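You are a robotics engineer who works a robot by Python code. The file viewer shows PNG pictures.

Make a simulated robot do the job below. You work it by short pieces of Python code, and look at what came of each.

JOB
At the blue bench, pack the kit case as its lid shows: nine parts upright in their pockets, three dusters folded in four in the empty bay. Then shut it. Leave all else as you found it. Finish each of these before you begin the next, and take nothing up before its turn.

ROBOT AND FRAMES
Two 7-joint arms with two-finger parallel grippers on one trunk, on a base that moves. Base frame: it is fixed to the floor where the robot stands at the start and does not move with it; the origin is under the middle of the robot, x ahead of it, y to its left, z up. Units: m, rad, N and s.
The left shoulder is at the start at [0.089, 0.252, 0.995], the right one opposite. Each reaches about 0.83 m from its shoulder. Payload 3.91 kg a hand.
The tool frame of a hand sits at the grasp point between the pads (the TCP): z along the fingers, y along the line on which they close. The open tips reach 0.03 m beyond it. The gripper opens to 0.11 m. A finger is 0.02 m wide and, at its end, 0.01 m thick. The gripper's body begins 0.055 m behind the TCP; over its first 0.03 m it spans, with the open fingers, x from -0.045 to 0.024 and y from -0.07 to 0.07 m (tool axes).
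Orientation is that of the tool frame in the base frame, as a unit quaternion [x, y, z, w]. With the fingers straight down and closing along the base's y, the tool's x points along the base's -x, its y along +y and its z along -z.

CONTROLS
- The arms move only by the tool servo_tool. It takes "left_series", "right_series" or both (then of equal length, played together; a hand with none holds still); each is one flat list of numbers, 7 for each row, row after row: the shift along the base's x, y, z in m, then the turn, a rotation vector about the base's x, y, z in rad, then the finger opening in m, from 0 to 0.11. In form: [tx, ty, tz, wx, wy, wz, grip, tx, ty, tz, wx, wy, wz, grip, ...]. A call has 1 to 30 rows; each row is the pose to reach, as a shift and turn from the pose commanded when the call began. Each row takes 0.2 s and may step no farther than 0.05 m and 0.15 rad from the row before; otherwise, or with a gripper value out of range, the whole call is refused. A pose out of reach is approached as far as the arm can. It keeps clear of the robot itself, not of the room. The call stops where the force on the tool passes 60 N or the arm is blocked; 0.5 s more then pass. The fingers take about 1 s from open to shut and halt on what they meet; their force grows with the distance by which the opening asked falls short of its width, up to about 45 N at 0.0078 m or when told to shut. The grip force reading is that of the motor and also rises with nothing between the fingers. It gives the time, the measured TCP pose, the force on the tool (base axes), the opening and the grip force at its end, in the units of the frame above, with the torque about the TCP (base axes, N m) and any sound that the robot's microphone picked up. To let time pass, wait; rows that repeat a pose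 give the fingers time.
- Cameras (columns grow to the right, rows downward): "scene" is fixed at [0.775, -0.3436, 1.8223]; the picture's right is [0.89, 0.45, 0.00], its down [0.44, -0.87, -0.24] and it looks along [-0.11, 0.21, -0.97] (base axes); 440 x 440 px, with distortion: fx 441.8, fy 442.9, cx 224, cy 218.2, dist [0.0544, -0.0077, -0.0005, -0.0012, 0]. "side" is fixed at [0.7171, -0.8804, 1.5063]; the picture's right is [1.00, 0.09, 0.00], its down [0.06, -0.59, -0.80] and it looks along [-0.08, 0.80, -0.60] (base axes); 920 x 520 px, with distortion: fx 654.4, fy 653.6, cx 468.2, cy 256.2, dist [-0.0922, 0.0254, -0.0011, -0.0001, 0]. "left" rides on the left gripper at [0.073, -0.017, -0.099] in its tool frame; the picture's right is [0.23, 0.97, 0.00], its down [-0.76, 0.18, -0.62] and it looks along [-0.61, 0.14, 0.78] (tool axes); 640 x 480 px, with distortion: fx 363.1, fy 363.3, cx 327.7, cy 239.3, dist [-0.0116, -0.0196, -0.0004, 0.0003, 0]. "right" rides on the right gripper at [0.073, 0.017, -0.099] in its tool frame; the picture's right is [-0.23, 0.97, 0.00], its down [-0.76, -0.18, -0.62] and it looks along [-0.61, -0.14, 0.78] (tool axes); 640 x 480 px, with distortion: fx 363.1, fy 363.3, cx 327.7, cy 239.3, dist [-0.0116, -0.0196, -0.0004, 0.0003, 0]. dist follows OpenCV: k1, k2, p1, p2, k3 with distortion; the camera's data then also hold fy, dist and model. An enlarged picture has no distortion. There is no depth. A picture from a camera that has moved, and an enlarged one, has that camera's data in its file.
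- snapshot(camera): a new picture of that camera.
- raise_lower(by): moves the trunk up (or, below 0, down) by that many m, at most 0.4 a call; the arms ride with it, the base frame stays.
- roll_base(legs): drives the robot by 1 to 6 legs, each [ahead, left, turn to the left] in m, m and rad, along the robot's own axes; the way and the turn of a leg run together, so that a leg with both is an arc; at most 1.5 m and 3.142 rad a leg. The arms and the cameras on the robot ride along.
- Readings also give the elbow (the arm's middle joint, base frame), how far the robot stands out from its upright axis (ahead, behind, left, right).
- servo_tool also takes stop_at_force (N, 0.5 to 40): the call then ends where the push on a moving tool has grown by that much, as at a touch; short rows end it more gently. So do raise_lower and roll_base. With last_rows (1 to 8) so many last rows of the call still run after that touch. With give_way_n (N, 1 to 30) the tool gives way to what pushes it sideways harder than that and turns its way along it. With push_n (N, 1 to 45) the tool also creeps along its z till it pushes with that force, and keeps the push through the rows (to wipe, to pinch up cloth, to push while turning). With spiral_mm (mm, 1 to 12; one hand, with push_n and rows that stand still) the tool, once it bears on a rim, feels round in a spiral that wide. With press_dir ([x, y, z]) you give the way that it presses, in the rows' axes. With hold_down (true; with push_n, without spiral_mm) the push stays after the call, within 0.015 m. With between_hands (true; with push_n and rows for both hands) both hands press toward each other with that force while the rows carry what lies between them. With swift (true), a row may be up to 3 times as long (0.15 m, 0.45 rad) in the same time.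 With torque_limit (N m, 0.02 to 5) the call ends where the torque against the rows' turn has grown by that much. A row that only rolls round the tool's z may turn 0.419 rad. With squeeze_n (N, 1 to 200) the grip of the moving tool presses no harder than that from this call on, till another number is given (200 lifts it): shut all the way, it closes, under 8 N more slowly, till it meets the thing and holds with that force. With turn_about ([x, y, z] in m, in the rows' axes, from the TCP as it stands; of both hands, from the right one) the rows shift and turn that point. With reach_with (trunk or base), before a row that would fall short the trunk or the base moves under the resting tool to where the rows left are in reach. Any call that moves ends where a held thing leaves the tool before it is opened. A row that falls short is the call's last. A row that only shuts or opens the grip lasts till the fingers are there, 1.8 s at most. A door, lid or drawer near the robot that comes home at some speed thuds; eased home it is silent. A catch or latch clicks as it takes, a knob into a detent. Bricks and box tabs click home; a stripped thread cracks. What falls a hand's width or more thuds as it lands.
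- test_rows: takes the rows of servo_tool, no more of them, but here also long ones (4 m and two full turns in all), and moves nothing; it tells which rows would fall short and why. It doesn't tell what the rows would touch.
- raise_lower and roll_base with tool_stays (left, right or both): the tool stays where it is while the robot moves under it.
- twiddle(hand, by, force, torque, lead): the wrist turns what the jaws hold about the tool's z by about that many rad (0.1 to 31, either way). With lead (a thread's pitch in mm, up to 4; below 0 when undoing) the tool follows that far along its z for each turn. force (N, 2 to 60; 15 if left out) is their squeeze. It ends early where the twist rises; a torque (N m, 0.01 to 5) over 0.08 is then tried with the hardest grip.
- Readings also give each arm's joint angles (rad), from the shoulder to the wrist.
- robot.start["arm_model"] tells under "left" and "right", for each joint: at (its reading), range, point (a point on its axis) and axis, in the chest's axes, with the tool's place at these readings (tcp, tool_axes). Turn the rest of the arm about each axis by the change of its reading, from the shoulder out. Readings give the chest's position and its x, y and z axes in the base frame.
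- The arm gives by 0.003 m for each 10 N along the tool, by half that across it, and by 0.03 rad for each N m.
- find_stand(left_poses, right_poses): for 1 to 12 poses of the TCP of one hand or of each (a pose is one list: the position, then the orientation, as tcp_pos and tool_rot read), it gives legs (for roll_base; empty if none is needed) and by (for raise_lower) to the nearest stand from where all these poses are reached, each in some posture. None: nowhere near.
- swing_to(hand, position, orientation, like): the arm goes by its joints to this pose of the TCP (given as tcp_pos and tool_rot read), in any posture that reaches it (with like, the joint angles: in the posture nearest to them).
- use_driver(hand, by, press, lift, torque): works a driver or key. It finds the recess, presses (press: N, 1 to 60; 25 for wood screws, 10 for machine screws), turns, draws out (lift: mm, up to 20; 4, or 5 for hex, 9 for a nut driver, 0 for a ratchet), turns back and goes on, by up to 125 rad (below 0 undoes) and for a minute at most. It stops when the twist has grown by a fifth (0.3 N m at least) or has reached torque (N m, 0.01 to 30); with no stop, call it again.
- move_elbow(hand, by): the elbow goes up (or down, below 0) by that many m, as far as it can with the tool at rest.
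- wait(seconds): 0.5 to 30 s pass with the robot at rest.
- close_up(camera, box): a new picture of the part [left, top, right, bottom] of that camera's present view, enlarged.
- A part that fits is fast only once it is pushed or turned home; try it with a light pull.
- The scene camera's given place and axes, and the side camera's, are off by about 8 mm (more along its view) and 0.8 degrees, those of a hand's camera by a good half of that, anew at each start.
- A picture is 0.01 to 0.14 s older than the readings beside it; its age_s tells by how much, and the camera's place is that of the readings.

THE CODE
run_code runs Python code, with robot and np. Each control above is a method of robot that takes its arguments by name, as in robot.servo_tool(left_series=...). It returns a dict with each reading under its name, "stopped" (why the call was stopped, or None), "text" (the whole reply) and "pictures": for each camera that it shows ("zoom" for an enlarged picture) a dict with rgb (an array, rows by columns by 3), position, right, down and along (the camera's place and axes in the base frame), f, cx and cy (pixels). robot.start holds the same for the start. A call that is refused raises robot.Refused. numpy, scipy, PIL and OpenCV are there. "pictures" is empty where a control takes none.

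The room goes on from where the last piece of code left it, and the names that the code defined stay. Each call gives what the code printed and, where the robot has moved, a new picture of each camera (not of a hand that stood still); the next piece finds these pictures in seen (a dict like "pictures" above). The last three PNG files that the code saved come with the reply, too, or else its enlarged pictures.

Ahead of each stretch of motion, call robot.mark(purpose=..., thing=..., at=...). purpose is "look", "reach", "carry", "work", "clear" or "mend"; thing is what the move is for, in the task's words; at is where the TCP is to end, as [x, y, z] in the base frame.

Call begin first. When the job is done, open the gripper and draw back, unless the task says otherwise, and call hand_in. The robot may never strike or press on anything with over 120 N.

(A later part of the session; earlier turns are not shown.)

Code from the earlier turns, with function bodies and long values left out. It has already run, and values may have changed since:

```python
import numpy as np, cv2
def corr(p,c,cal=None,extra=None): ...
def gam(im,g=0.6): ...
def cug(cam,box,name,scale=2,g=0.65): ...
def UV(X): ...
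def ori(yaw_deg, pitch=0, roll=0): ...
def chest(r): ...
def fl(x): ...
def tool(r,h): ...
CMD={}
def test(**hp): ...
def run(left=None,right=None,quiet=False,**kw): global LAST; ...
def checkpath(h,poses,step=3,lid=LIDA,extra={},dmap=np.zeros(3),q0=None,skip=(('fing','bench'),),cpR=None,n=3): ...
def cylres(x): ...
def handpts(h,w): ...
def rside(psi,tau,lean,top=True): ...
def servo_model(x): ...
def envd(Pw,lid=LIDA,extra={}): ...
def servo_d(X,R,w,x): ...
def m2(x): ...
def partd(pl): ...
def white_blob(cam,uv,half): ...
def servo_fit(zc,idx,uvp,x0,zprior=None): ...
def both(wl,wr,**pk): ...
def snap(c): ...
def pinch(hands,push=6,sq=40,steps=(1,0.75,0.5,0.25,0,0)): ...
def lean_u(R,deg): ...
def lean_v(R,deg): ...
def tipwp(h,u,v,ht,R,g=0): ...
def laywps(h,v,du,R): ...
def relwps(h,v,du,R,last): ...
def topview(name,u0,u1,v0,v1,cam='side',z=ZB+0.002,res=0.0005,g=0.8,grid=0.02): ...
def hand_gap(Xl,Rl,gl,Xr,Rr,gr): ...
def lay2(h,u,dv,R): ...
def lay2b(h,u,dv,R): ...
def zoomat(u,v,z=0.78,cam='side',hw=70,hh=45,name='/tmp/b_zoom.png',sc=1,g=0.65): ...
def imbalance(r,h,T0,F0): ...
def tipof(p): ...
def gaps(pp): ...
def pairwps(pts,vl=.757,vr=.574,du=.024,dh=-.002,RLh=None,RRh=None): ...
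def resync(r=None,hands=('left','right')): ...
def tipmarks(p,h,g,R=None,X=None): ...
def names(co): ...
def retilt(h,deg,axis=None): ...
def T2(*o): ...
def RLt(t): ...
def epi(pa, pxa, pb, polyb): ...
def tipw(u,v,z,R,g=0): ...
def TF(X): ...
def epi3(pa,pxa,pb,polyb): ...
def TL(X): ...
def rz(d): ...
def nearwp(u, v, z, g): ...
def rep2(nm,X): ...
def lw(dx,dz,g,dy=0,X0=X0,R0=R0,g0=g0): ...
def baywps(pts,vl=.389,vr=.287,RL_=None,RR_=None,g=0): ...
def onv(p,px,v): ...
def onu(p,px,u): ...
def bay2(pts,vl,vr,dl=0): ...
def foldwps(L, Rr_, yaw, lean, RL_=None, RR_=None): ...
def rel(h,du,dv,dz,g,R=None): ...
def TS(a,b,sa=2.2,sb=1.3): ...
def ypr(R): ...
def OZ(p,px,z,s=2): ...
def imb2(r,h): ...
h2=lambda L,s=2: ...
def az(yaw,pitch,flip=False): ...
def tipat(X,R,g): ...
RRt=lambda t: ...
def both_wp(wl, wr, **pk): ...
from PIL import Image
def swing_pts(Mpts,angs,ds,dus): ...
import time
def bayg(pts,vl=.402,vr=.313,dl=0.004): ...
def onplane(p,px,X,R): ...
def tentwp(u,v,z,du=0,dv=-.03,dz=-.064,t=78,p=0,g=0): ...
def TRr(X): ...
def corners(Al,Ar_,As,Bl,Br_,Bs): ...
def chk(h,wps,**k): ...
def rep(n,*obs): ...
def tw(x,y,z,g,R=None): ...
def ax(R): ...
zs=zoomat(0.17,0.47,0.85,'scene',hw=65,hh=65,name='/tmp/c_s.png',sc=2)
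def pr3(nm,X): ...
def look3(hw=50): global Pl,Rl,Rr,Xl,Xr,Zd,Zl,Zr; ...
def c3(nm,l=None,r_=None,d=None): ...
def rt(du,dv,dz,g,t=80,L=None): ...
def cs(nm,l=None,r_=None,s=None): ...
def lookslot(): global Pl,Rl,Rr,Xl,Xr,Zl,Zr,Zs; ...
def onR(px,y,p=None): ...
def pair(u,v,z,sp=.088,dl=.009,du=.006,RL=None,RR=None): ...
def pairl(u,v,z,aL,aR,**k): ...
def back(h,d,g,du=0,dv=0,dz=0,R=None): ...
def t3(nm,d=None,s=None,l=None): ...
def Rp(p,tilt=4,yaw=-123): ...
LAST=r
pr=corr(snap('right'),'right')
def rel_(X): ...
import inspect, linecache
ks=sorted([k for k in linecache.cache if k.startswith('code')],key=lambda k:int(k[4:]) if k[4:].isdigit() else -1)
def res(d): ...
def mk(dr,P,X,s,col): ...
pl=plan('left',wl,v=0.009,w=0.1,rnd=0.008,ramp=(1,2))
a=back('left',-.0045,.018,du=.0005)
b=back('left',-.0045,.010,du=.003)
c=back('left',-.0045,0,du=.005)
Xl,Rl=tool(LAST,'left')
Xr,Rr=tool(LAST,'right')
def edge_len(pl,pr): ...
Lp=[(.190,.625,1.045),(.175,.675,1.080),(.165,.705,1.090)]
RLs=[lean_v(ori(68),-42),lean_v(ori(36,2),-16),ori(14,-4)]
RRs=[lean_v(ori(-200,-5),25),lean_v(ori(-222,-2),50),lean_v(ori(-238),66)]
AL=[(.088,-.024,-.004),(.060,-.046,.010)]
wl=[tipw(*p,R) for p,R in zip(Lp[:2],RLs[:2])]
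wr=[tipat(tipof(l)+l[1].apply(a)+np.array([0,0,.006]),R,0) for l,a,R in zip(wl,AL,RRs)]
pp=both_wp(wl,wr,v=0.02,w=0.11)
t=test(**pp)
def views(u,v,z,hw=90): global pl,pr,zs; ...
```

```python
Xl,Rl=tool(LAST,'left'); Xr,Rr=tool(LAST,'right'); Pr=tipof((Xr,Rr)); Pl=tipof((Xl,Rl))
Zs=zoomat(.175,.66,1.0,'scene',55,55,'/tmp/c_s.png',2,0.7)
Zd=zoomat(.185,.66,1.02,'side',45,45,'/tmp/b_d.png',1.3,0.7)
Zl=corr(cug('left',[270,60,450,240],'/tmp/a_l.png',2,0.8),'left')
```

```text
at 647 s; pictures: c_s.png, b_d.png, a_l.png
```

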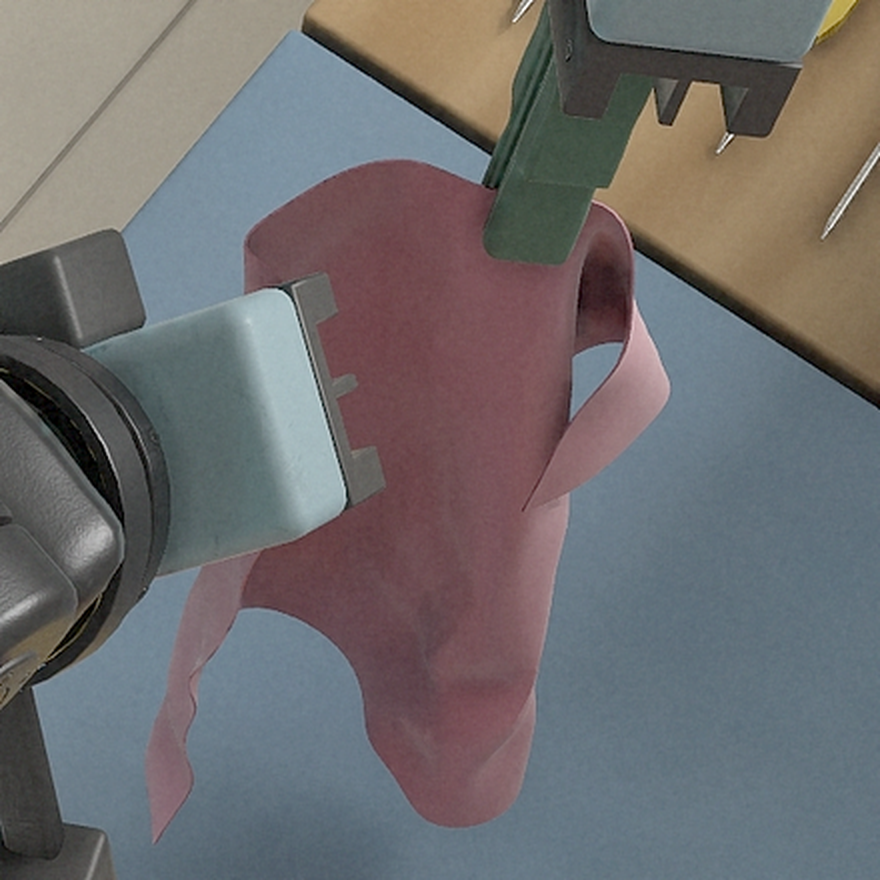

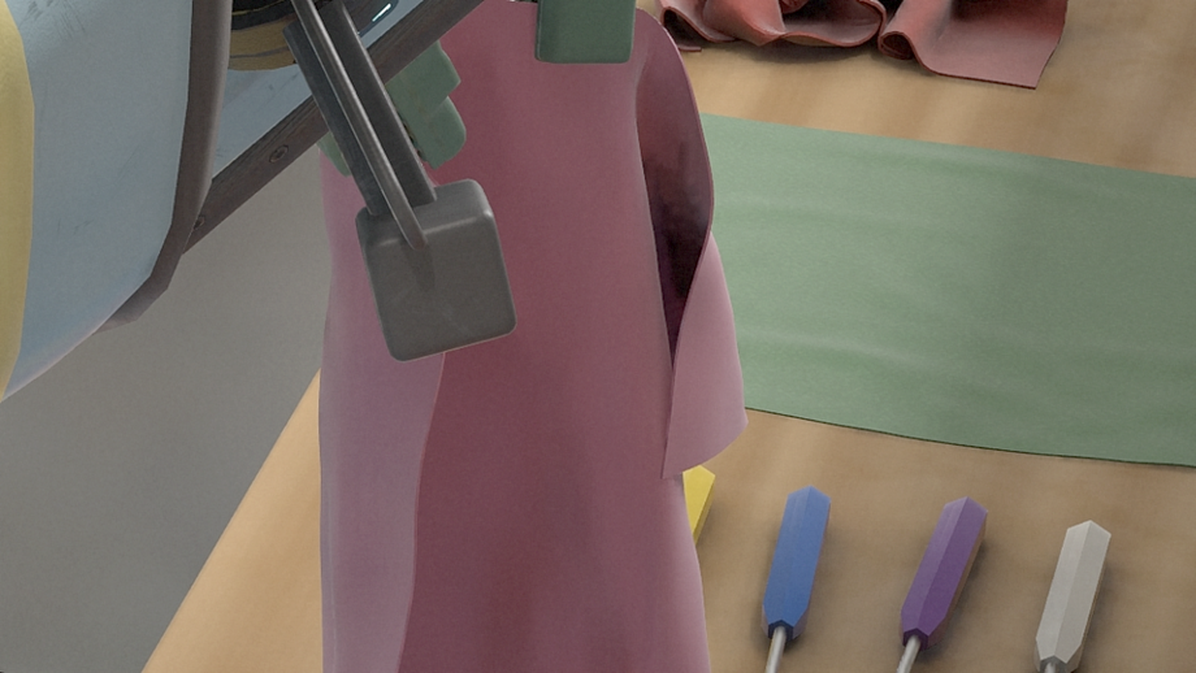

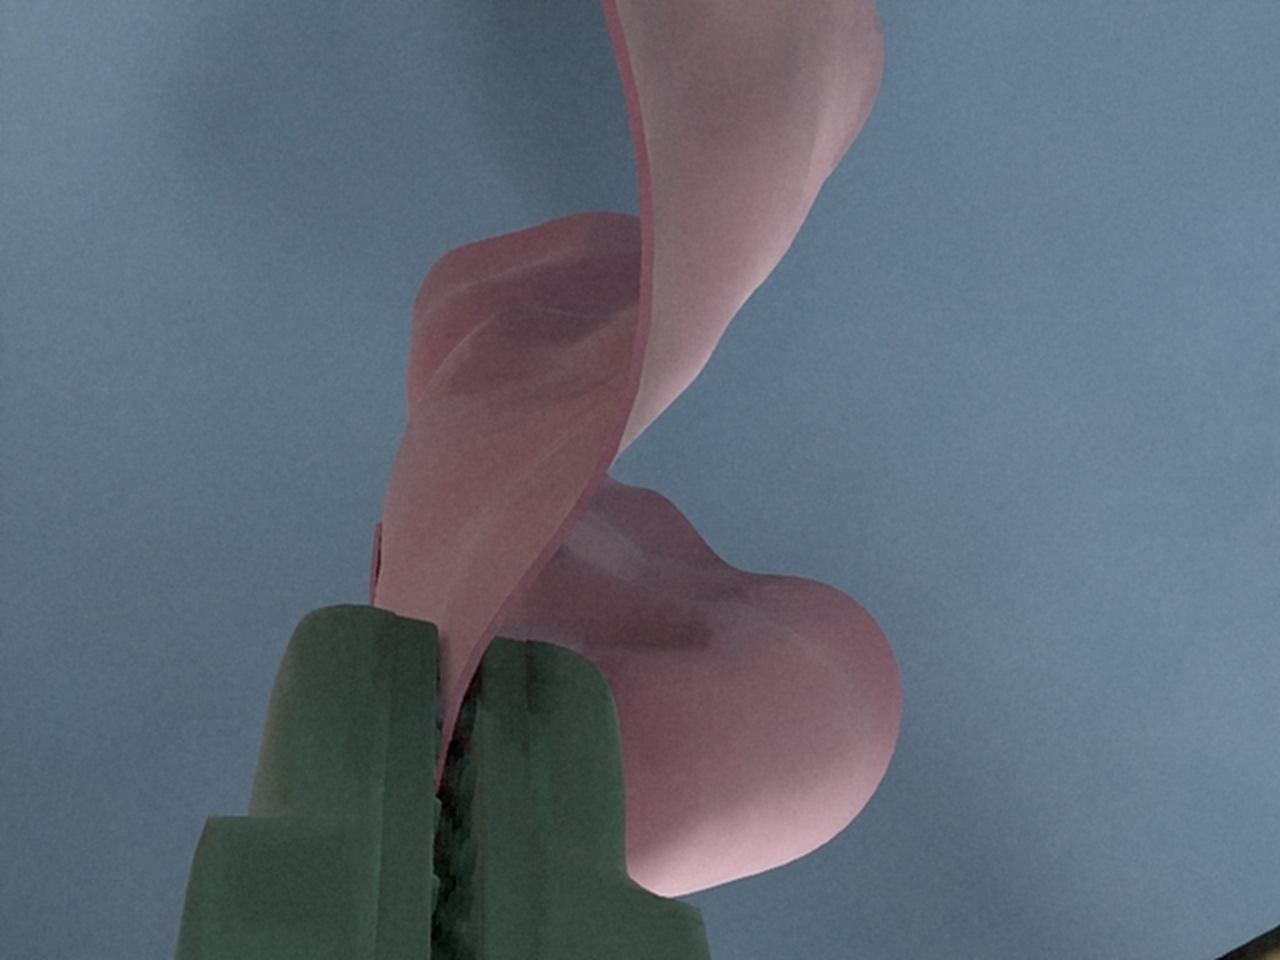

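```python
Lp=[(.166,.705,1.090)]
RLs=[lean_v(ori(15,-6),12)]; AL=[(.040,-.050,.032)]; RRs=[lean_v(ori(-238),70)]
wl=[tipw(*p,R) for p,R in zip(Lp,RLs)]
wr=[tipat(tipof(l)+l[1].apply(a)+np.array([0,0,.006]),R,0) for l,a,R in zip(wl,AL,RRs)]
pp=both_wp(wl,wr,v=0.016,w=0.10)
print(len(pp['left']),gaps(pp),[edge_len(a,b)[1] for a,b in zip(pp['left'],pp['right'])]); t=test(**pp); print(t); assert 'every row' in t
checkpath('left',pp['left'],step=40); checkpath('right',pp['right'],step=40)
assert min(a for a,b in gaps(pp))>20
r=run(**pp); time.sleep(2)
Xl,Rl=tool(LAST,'left'); Xr,Rr=tool(LAST,'right'); Pr=tipof((Xr,Rr)); Pl=tipof((Xl,Rl))
Zs=zoomat(.165,.69,1.0,'scene',55,55,'/tmp/c_s.png',2,0.7)
Zd=zoomat(.17,.69,.96,'side',85,85,'/tmp/b_d.png',1.3,0.7)
Zl=corr(cug('left',[120,0,520,300],'/tmp/a_l.png',2,0.8),'left')
```

```text
7 [(54, 74), (50, 70), (47, 68), (45, 67), (44, 67), (44, 67), (45, 68)] [73, 71, 70, 71, 72, 74, 75]
every row is in reach
0 [ 174.  684. 1107.] e0.000 m0.35 el [0.09 1.02 1.25] [('fore-shelf', 148), ('elbow-shelf', 156), ('body-shelf', 182)]
6 [ 169.  700. 1116.] e0.000 m0.17 el [0.1  0.96 1.27] [('elbow-shelf', 153), ('fore-shelf', 153), ('upper-shelf', 182)]
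0 [ 151.  587. 1107.] e0.000 m0.36 el [0.06 0.15 1.16] [('cam-case', 302), ('upper-bench', 310), ('cam-lid', 315)]
6 [ 137.  628. 1066.] e0.000 m0.24 el [0.06 0.15 1.11] [('cam-case', 226), ('cam-bench', 238), ('body-bench', 271)]
t=649.0 stopped=None
  left uvz [ 168.8  699.9 1116.1] ypr [16.  -2.8 11.8] w 0.0018 gf 44.7 F [0.9, -0.5, -1.1] q [ 2.65  0.31 -1.62  1.67 -0.97  1.84 -1.49] el [0.1  0.96 1.27]
  right uvz [ 136.7  628.2 1062.8] ypr [151.1  52.9 -55.7] w 0.0014 gf 45.1 F [-0.9, -0.4, 0.5] q [ 2.16  0.85 -1.53  2.28 -1.15  0.41  2.24] el [0.06 0.15 1.11]
   > left joints allow a turn about the tool's z of: [1.571, -4.712] | right joints allow a turn about the tool's z of: [2.793, -5.411]
at 651 s; pictures: scene, right, left, side, c_s.png, b_d.png, a_l.png
```

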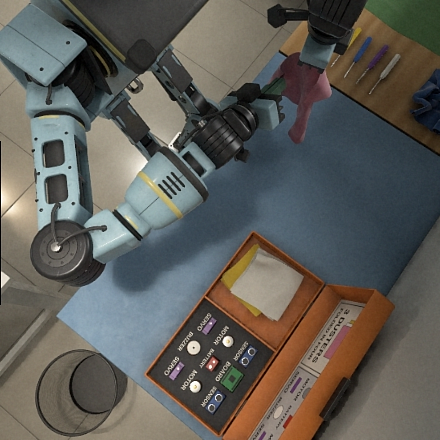

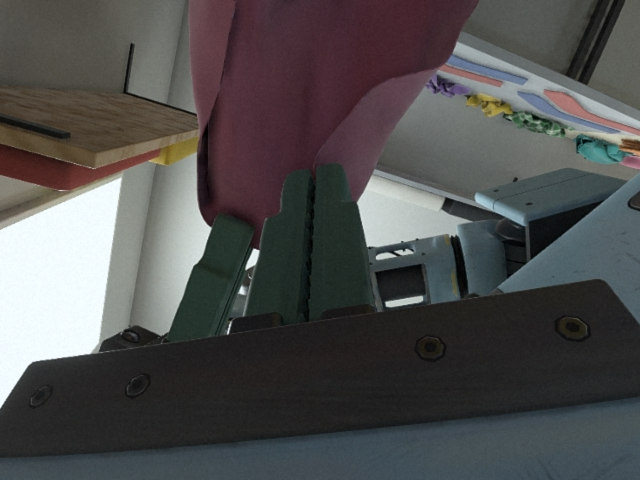

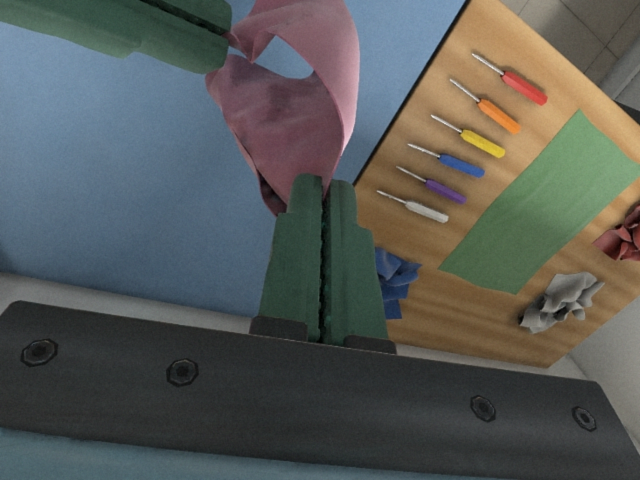

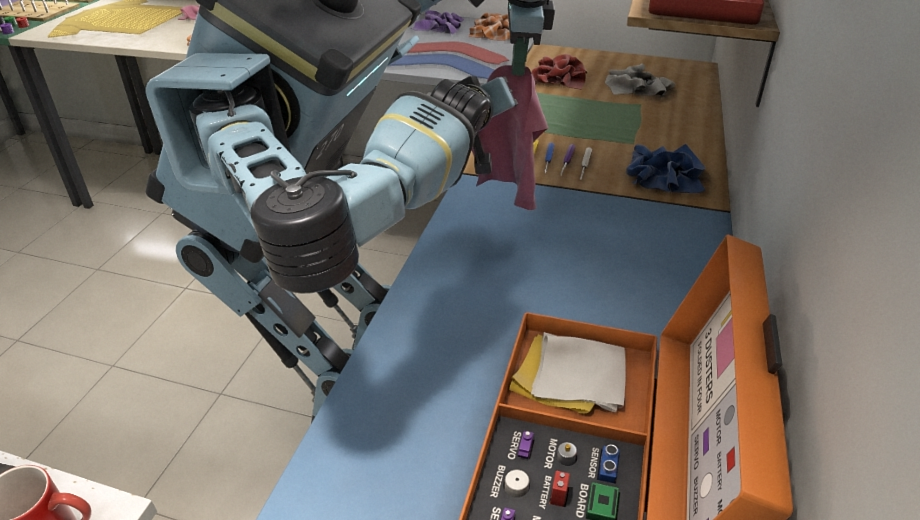

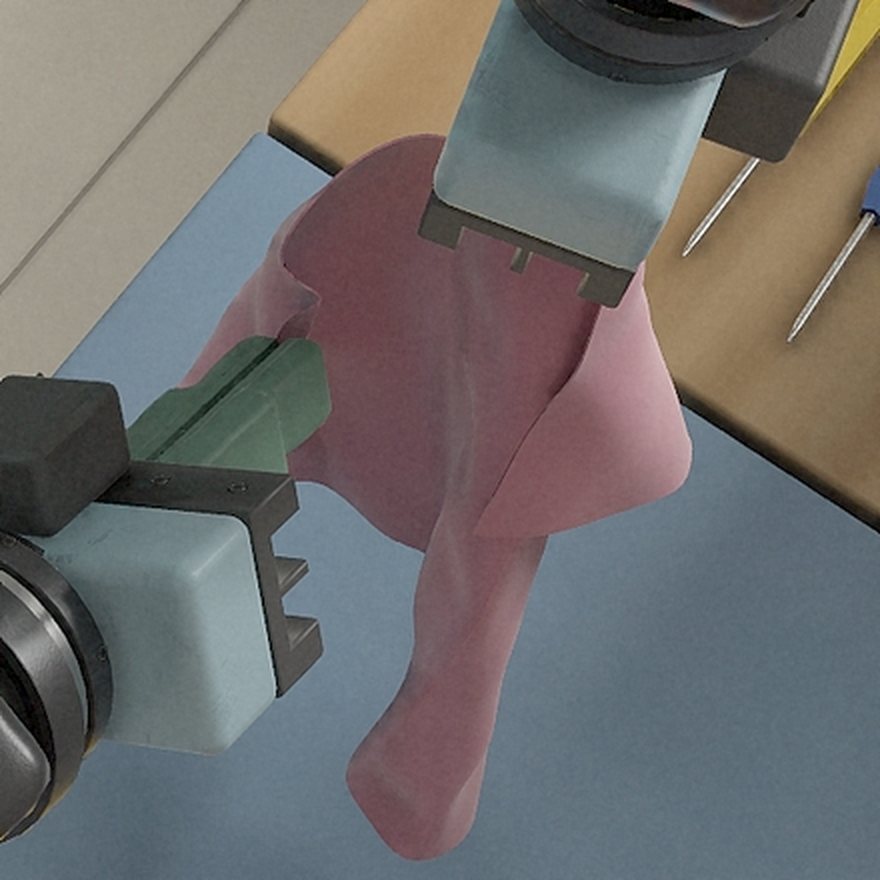

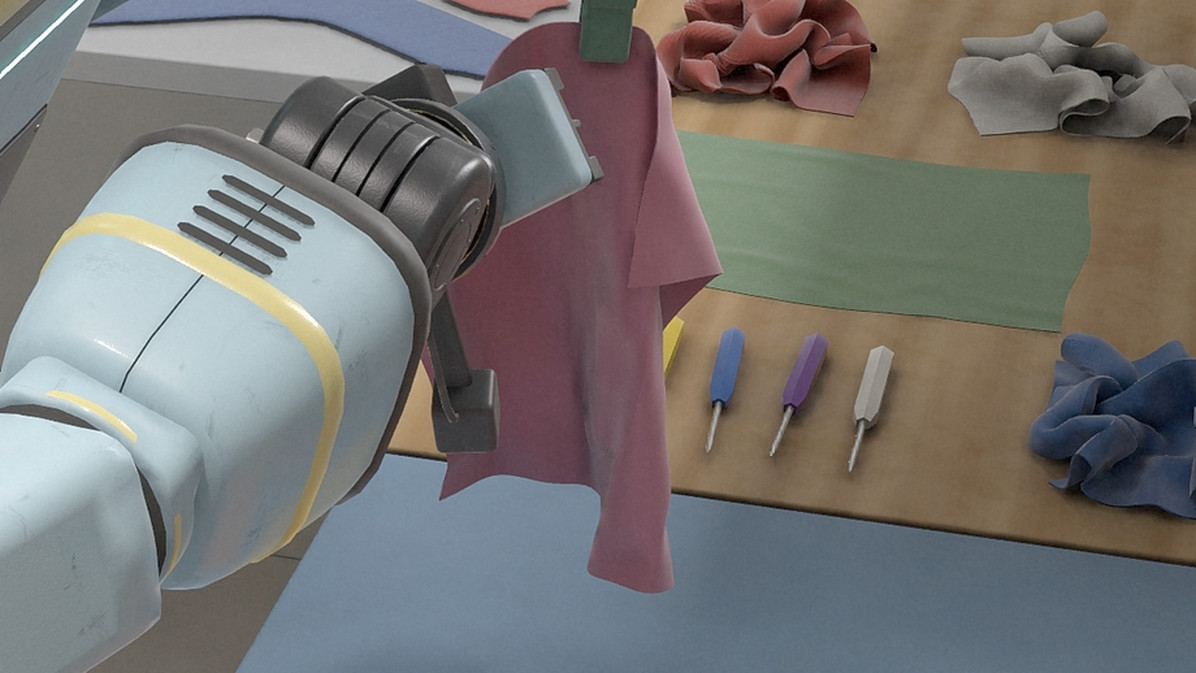

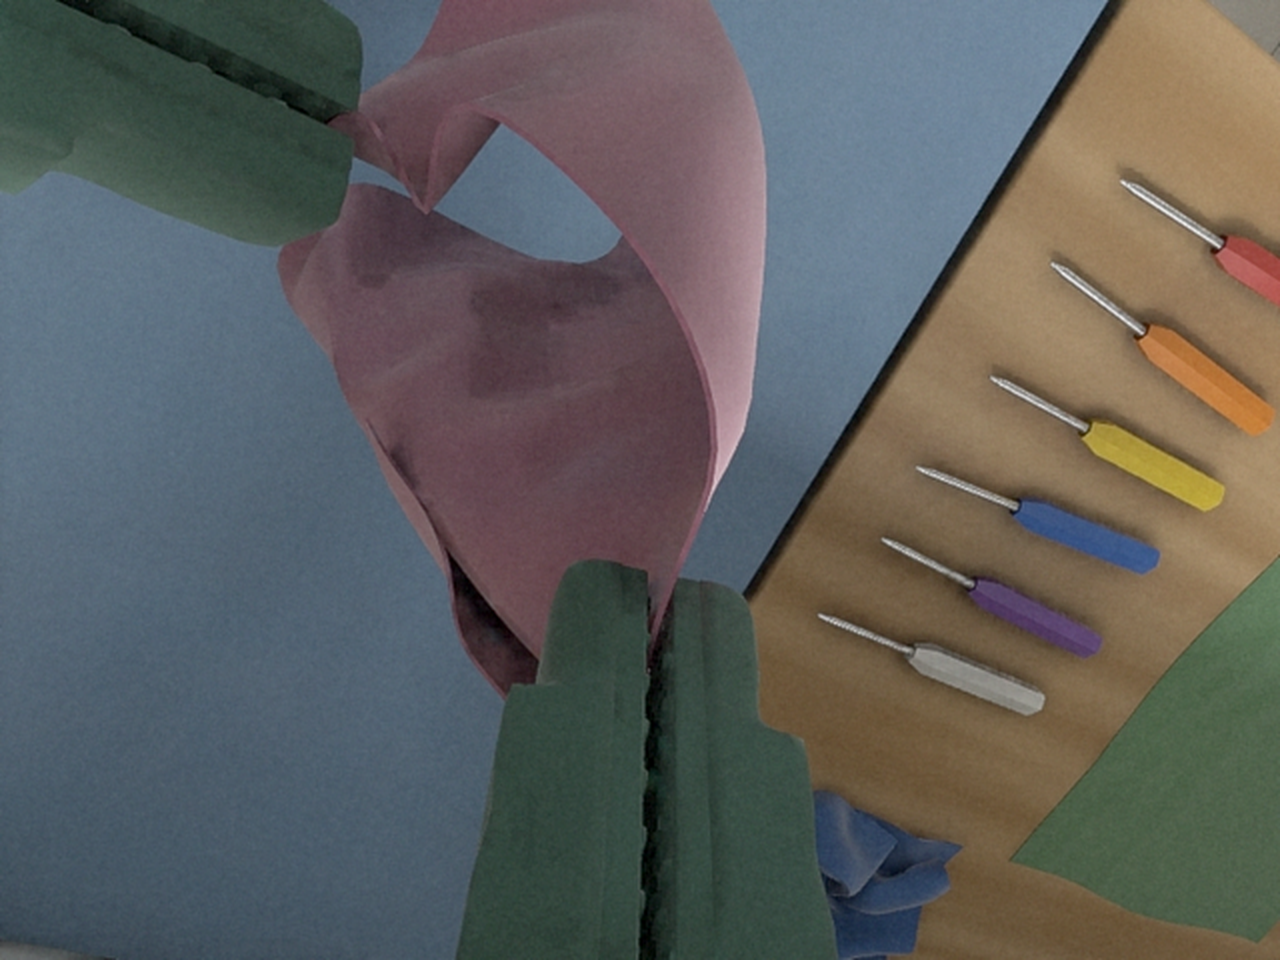

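```python
a=list(rel('right',-.002,-.006,-.004,0)); b=list(rel('right',-.004,-.012,-.009,0)); c=list(rel('right',-.005,-.015,-.012,0))
print([edge_len(CMD['left'],p) for p in (a,b,c)])
r=run(right=[a,b,c],quiet=False)
Zl0=corr(cug('left',[120,0,520,300],'/tmp/a_l0.png',2,0.8),'left')
rows=[back('right',0,.014),back('right',0,.02),back('right',.012,.024),back('right',.03,.03,dz=-.004),back('right',.045,.035,dz=-.008)]
robot.mark(purpose='clear',thing='pink duster corner',at=fl(rows[-1][0]))
r=run(right=rows); time.sleep(2.5)
Xl,Rl=tool(LAST,'left'); Xr,Rr=tool(LAST,'right'); Pr=tipof((Xr,Rr)); Pl=tipof((Xl,Rl))
Zs=zoomat(.165,.69,.98,'scene',55,55,'/tmp/c_s.png',2,0.7)
Zl=corr(cug('left',[120,0,520,300],'/tmp/a_l.png',2,0.8),'left')
```

```text
[(75, 82), (83, 90), (88, 94)]
t=652.1 stopped=None
  right uvz [ 131.   613.2 1051.1] ypr [151.1  52.8 -55.5] w 0.0014 gf 45.1 F [-1.1, -0.1, 0.5] q [ 2.12  0.91 -1.52  2.31 -1.14  0.42  2.18] el [0.05 0.14 1.1 ]
   > right joints allow a turn about the tool's z of: [2.793, -5.411]
t=654.7 stopped=None
  right uvz [ 131.1  570.3 1058.5] ypr [151.2  52.6 -55.8] w 0.0353 gf 0.0 F [-0.7, 0.0, 0.3] q [ 2.04  1.04 -1.4   2.33 -0.97  0.53  2.  ] el [0.01 0.11 1.09]
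   > right joints allow a turn about the tool's z of: [2.443, -5.236]
at 658 s; pictures: scene, right, side, a_l0.png, c_s.png, a_l.png
```

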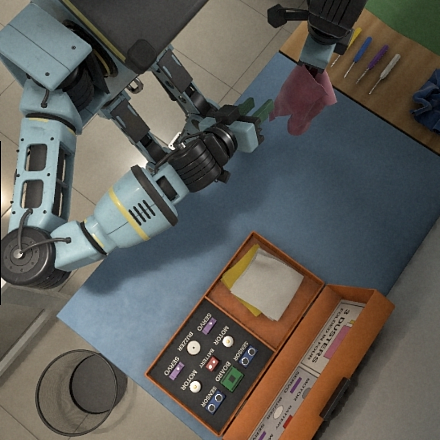

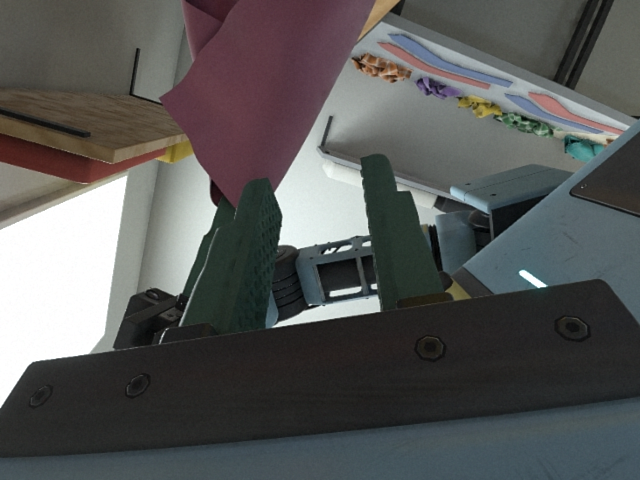

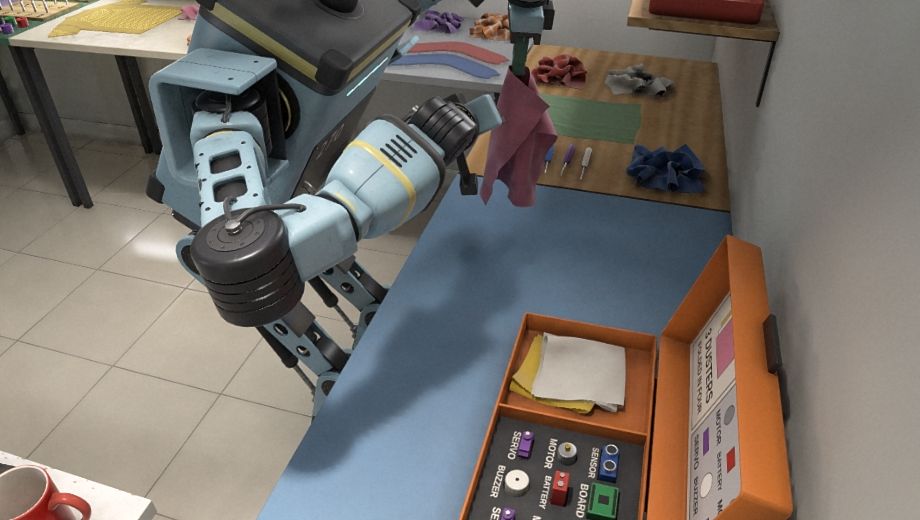

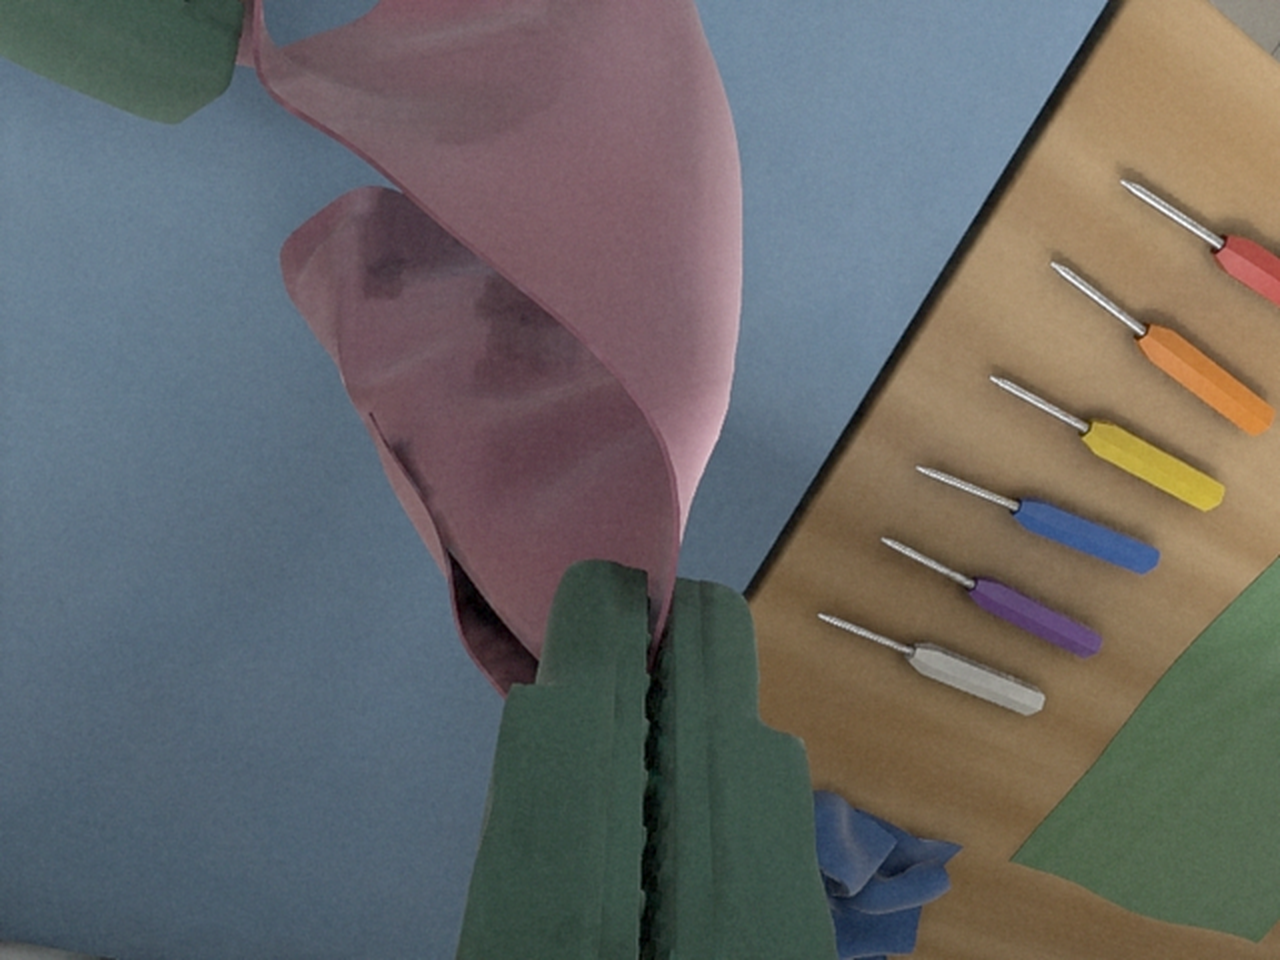

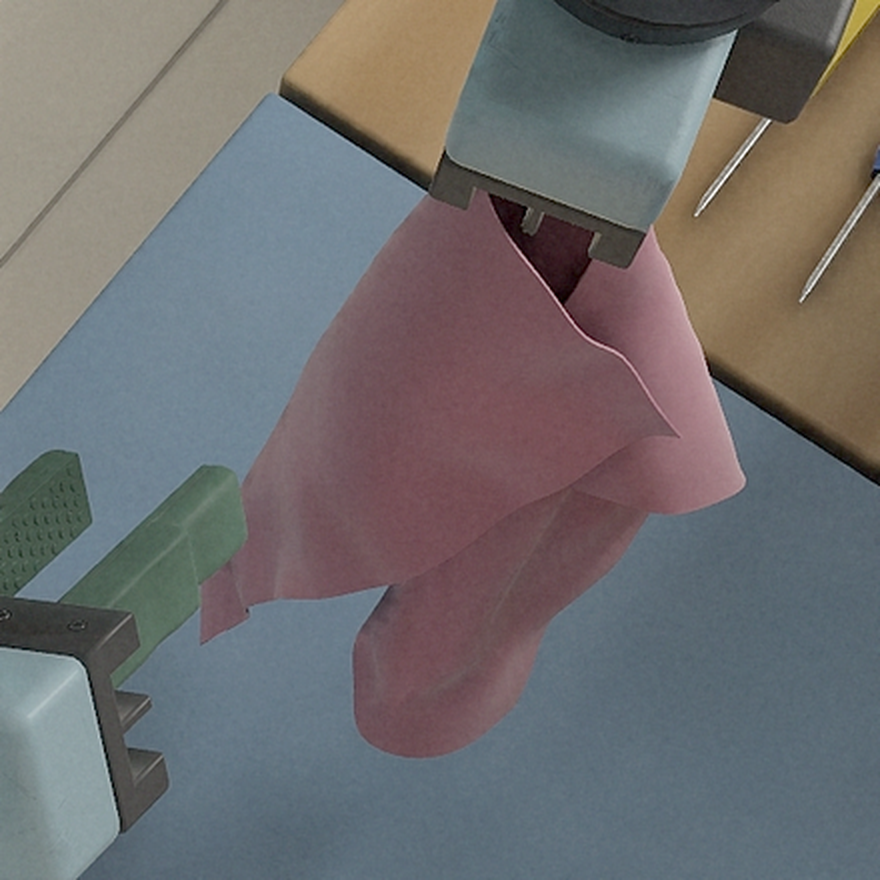

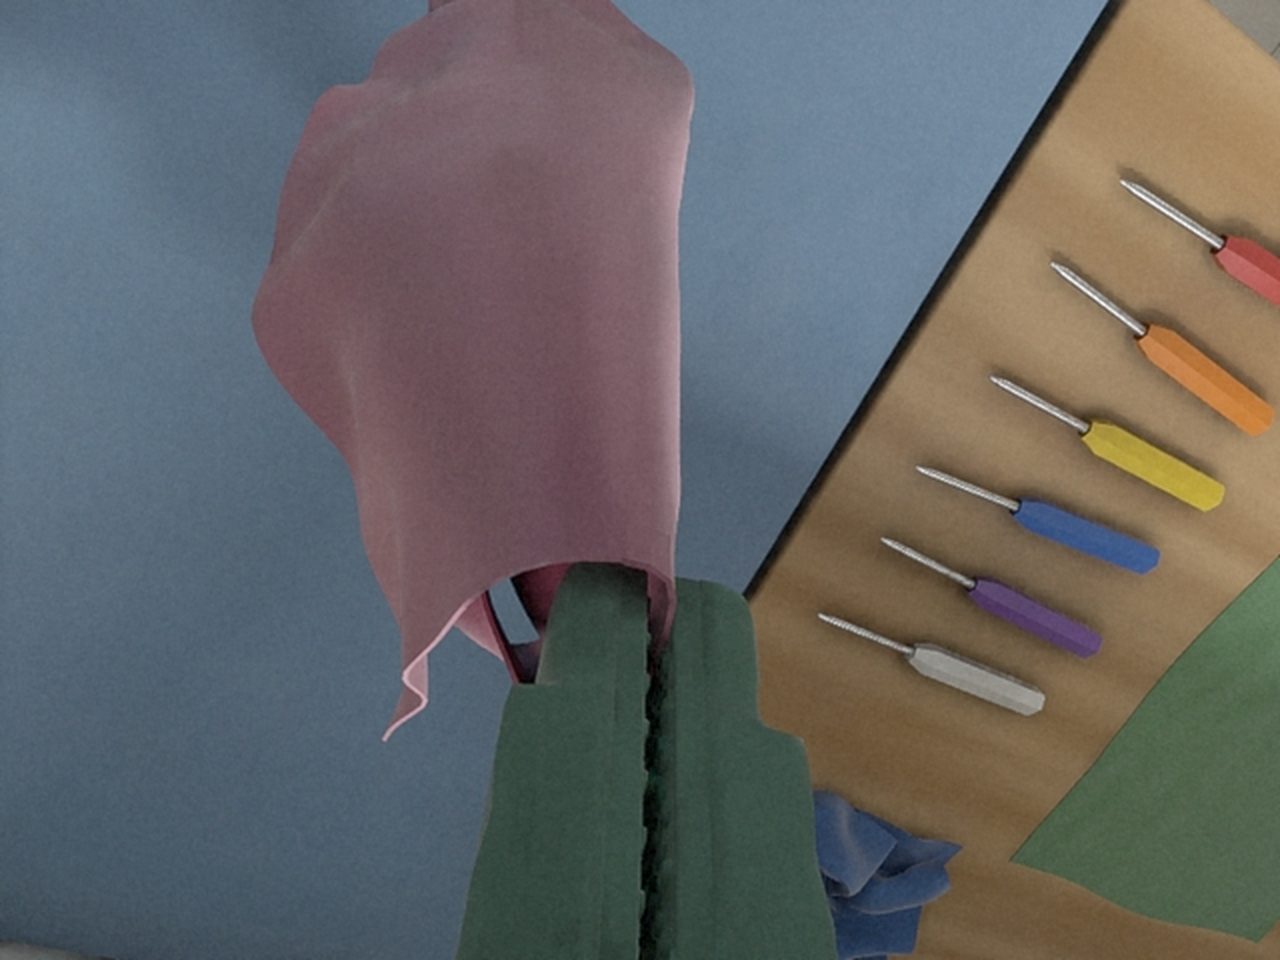

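```python
Zd=zoomat(.17,.69,.96,'side',85,85,'/tmp/b_d.png',1.3,0.7)
dv=.15
wl=[tipw(.164,.585+dv,1.060,lean_v(ori(12,-7),8)),tipw(.163,.587+dv,1.022,lean_v(ori(12,-7),8)),tipw(.164,.525+dv,.96,lean_v(ori(13,-7),15)),tipw(.168,.43+dv,.908,lean_v(ori(15,-7),23)),tipw(.170,.405+dv,.900,lean_v(ori(15,-7),24))]
RR_=lambda yaw,t: lean_v(ori(yaw),t)
wr=[tipw(.15,.42+dv,1.02,RR_(-200,68),.05),tipw(.16,.405+dv,.99,RR_(-160,70),.08),tipw(.168,.38+dv,.935,RR_(-115,75),.10),tipw(.172,.335+dv,.875,RRt(80),.108),tipw(.175,.33+dv,.858,RRt(80),.108)]
pp=both_wp(wl,wr,v=0.02,w=0.135)
print(len(pp['left']),gaps(pp)); t=test(**pp); print(t)
checkpath('left',pp['left'],step=5); checkpath('right',pp['right'],step=3)
```

```text
25 [(96, 126), (99, 136), (103, 145), (109, 155), (115, 164), (118, 171), (118, 174), (117, 176), (115, 179), (115, 182), (112, 181), (108, 177), (103, 171), (99, 165), (96, 159), (95, 153), (94, 146), (92, 138), (91, 130), (91, 122), (91, 114), (89, 106), (85, 97), (76, 89), (71, 86)]
every row is in reach
0 [ 168.  704. 1112.] e0.000 m0.18 el [0.1  0.97 1.26] [('fore-shelf', 150), ('elbow-shelf', 150), ('upper-shelf', 180)]
5 [ 167.  732. 1082.] e0.000 m0.25 el [0.1  1.   1.24] [('fore-shelf', 131), ('elbow-shelf', 139), ('body-shelf', 163)]
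10 [ 166.  730. 1046.] e0.000 m0.31 el [0.11 1.   1.23] [('fore-shelf', 121), ('elbow-shelf', 129), ('upper-shelf', 165)]
15 [167. 679. 995.] e0.000 m0.35 el [0.13 0.94 1.21] [('elbow-shelf', 119), ('fore-shelf', 120), ('upper-shelf', 139)]
20 [170. 601. 949.] e0.000 m0.33 el [0.14 0.84 1.19] [('elbow-shelf', 128), ('upper-shelf', 133), ('fore-shelf', 165)]
24 [173. 545. 924.] e0.000 m0.13 el [0.13 0.77 1.16] [('fing-case', 160), ('body-case', 161), ('elbow-shelf', 165)]
0 [ 135.  567. 1057.] e0.000 m0.20 el [0.01 0.11 1.08] [('cam-case', 213), ('cam-bench', 232), ('elbow-bench', 257)]
3 [ 145.  553. 1039.] e0.000 m0.24 el [0.01 0.1  1.07] [('cam-case', 200), ('body-case', 232), ('cam-bench', 233)]
6 [ 153.  541. 1021.] e0.000 m0.26 el [-0.    0.1   1.05] [('body-case', 203), ('cam-case', 207), ('fing-case', 216)]
9 [ 158.  533. 1004.] e0.000 m0.29 el [-0.01  0.1   1.03] [('body-case', 185), ('fing-case', 186), ('elbow-bench', 200)]
12 [163. 521. 979.] e0.000 m0.32 el [-0.03  0.1   1.01] [('fing-case', 152), ('body-case', 156), ('body-bench', 174)]
15 [167. 509. 951.] e0.000 m0.37 el [-0.04  0.1   0.98] [('fing-case', 124), ('body-case', 124), ('body-bench', 151)]
18 [169. 489. 920.] e0.000 m0.44 el [-0.06  0.1   0.96] [('body-case', 97), ('fing-case', 99), ('body-bench', 118)]
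21 [171. 465. 888.] e0.000 m0.53 el [-0.08  0.1   0.94] [('body-case', 71), ('fing-case', 74), ('body-bench', 85)]
24 [175. 454. 863.] e0.000 m0.61 el [-0.09  0.11  0.93] [('body-case', 48), ('fing-case', 51), ('body-bench', 59)]
at 658 s; pictures: scene, side, b_d.png
```

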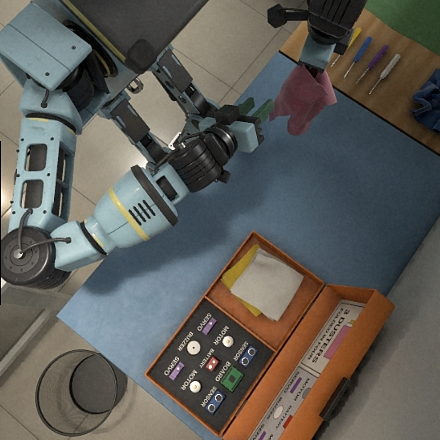

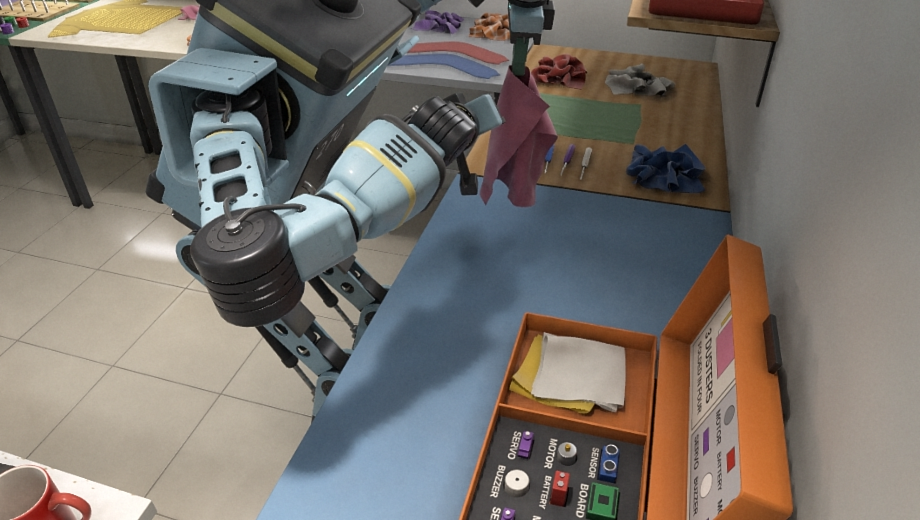

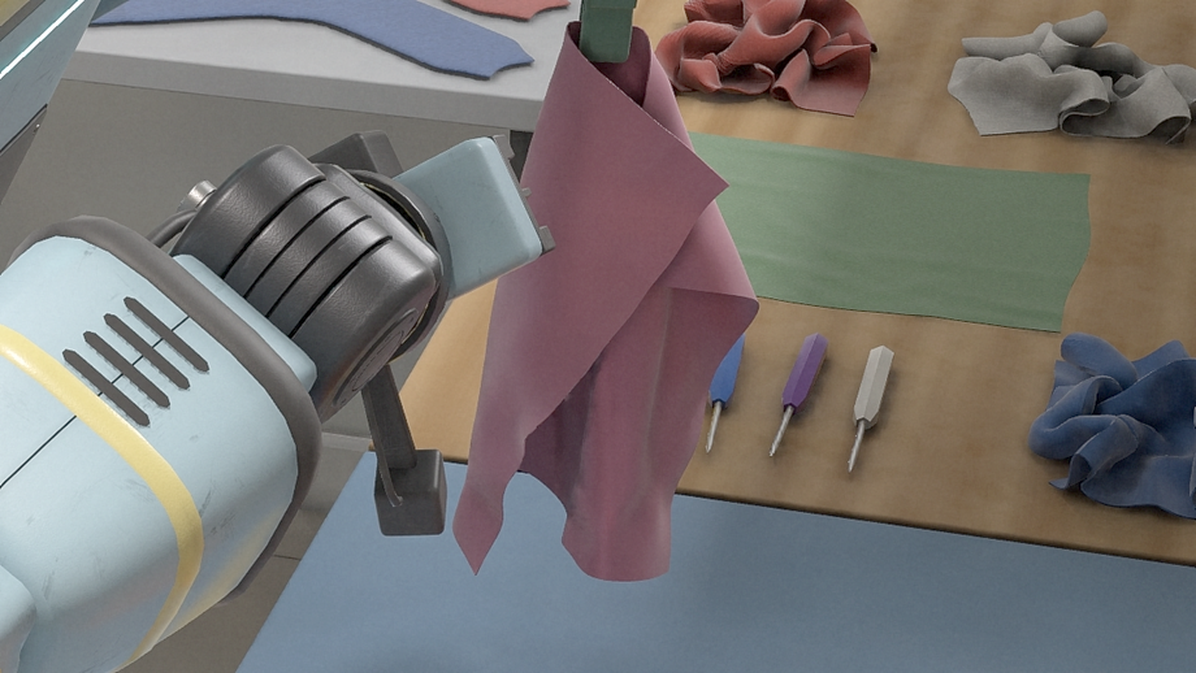

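```python
assert 'every row' in t
robot.mark(purpose='work',thing='pink duster',at=fl(wl[-1][0]))
r=run(**pp); L0=UV(tipof(CMD['left'])); time.sleep(1.5)
look3()
Zs=zoomat(.17,.62,.82,'scene',65,65,'/tmp/d_s.png',2,0.7)
```

```text
t=664.0 stopped=None
  left uvz [172.6 545.4 924.2] ypr [16.3 -0.5 22.9] w 0.0018 gf 44.9 F [1.4, -0.3, -1.5] q [ 2.19 -0.24 -1.67  1.25 -1.35  1.87 -1.36] el [0.14 0.78 1.12]
  right uvz [174.  454.8 859.5] ypr [-89.7 -80.2  -0. ] w 0.1074 gf 0.0 F [-1.0, -0.2, 0.3] q [ 0.91  1.02 -0.7   1.9  -0.74  0.94 -1.52] el [-0.09  0.11  0.93]
   > left joints allow a turn about the tool's z of: [1.571, -0.175] | right joints allow a turn about the tool's z of: [5.411, -1.745]
at 665 s; pictures: scene, right, left, side, b_r.png, c_s.png, d_s.png
```

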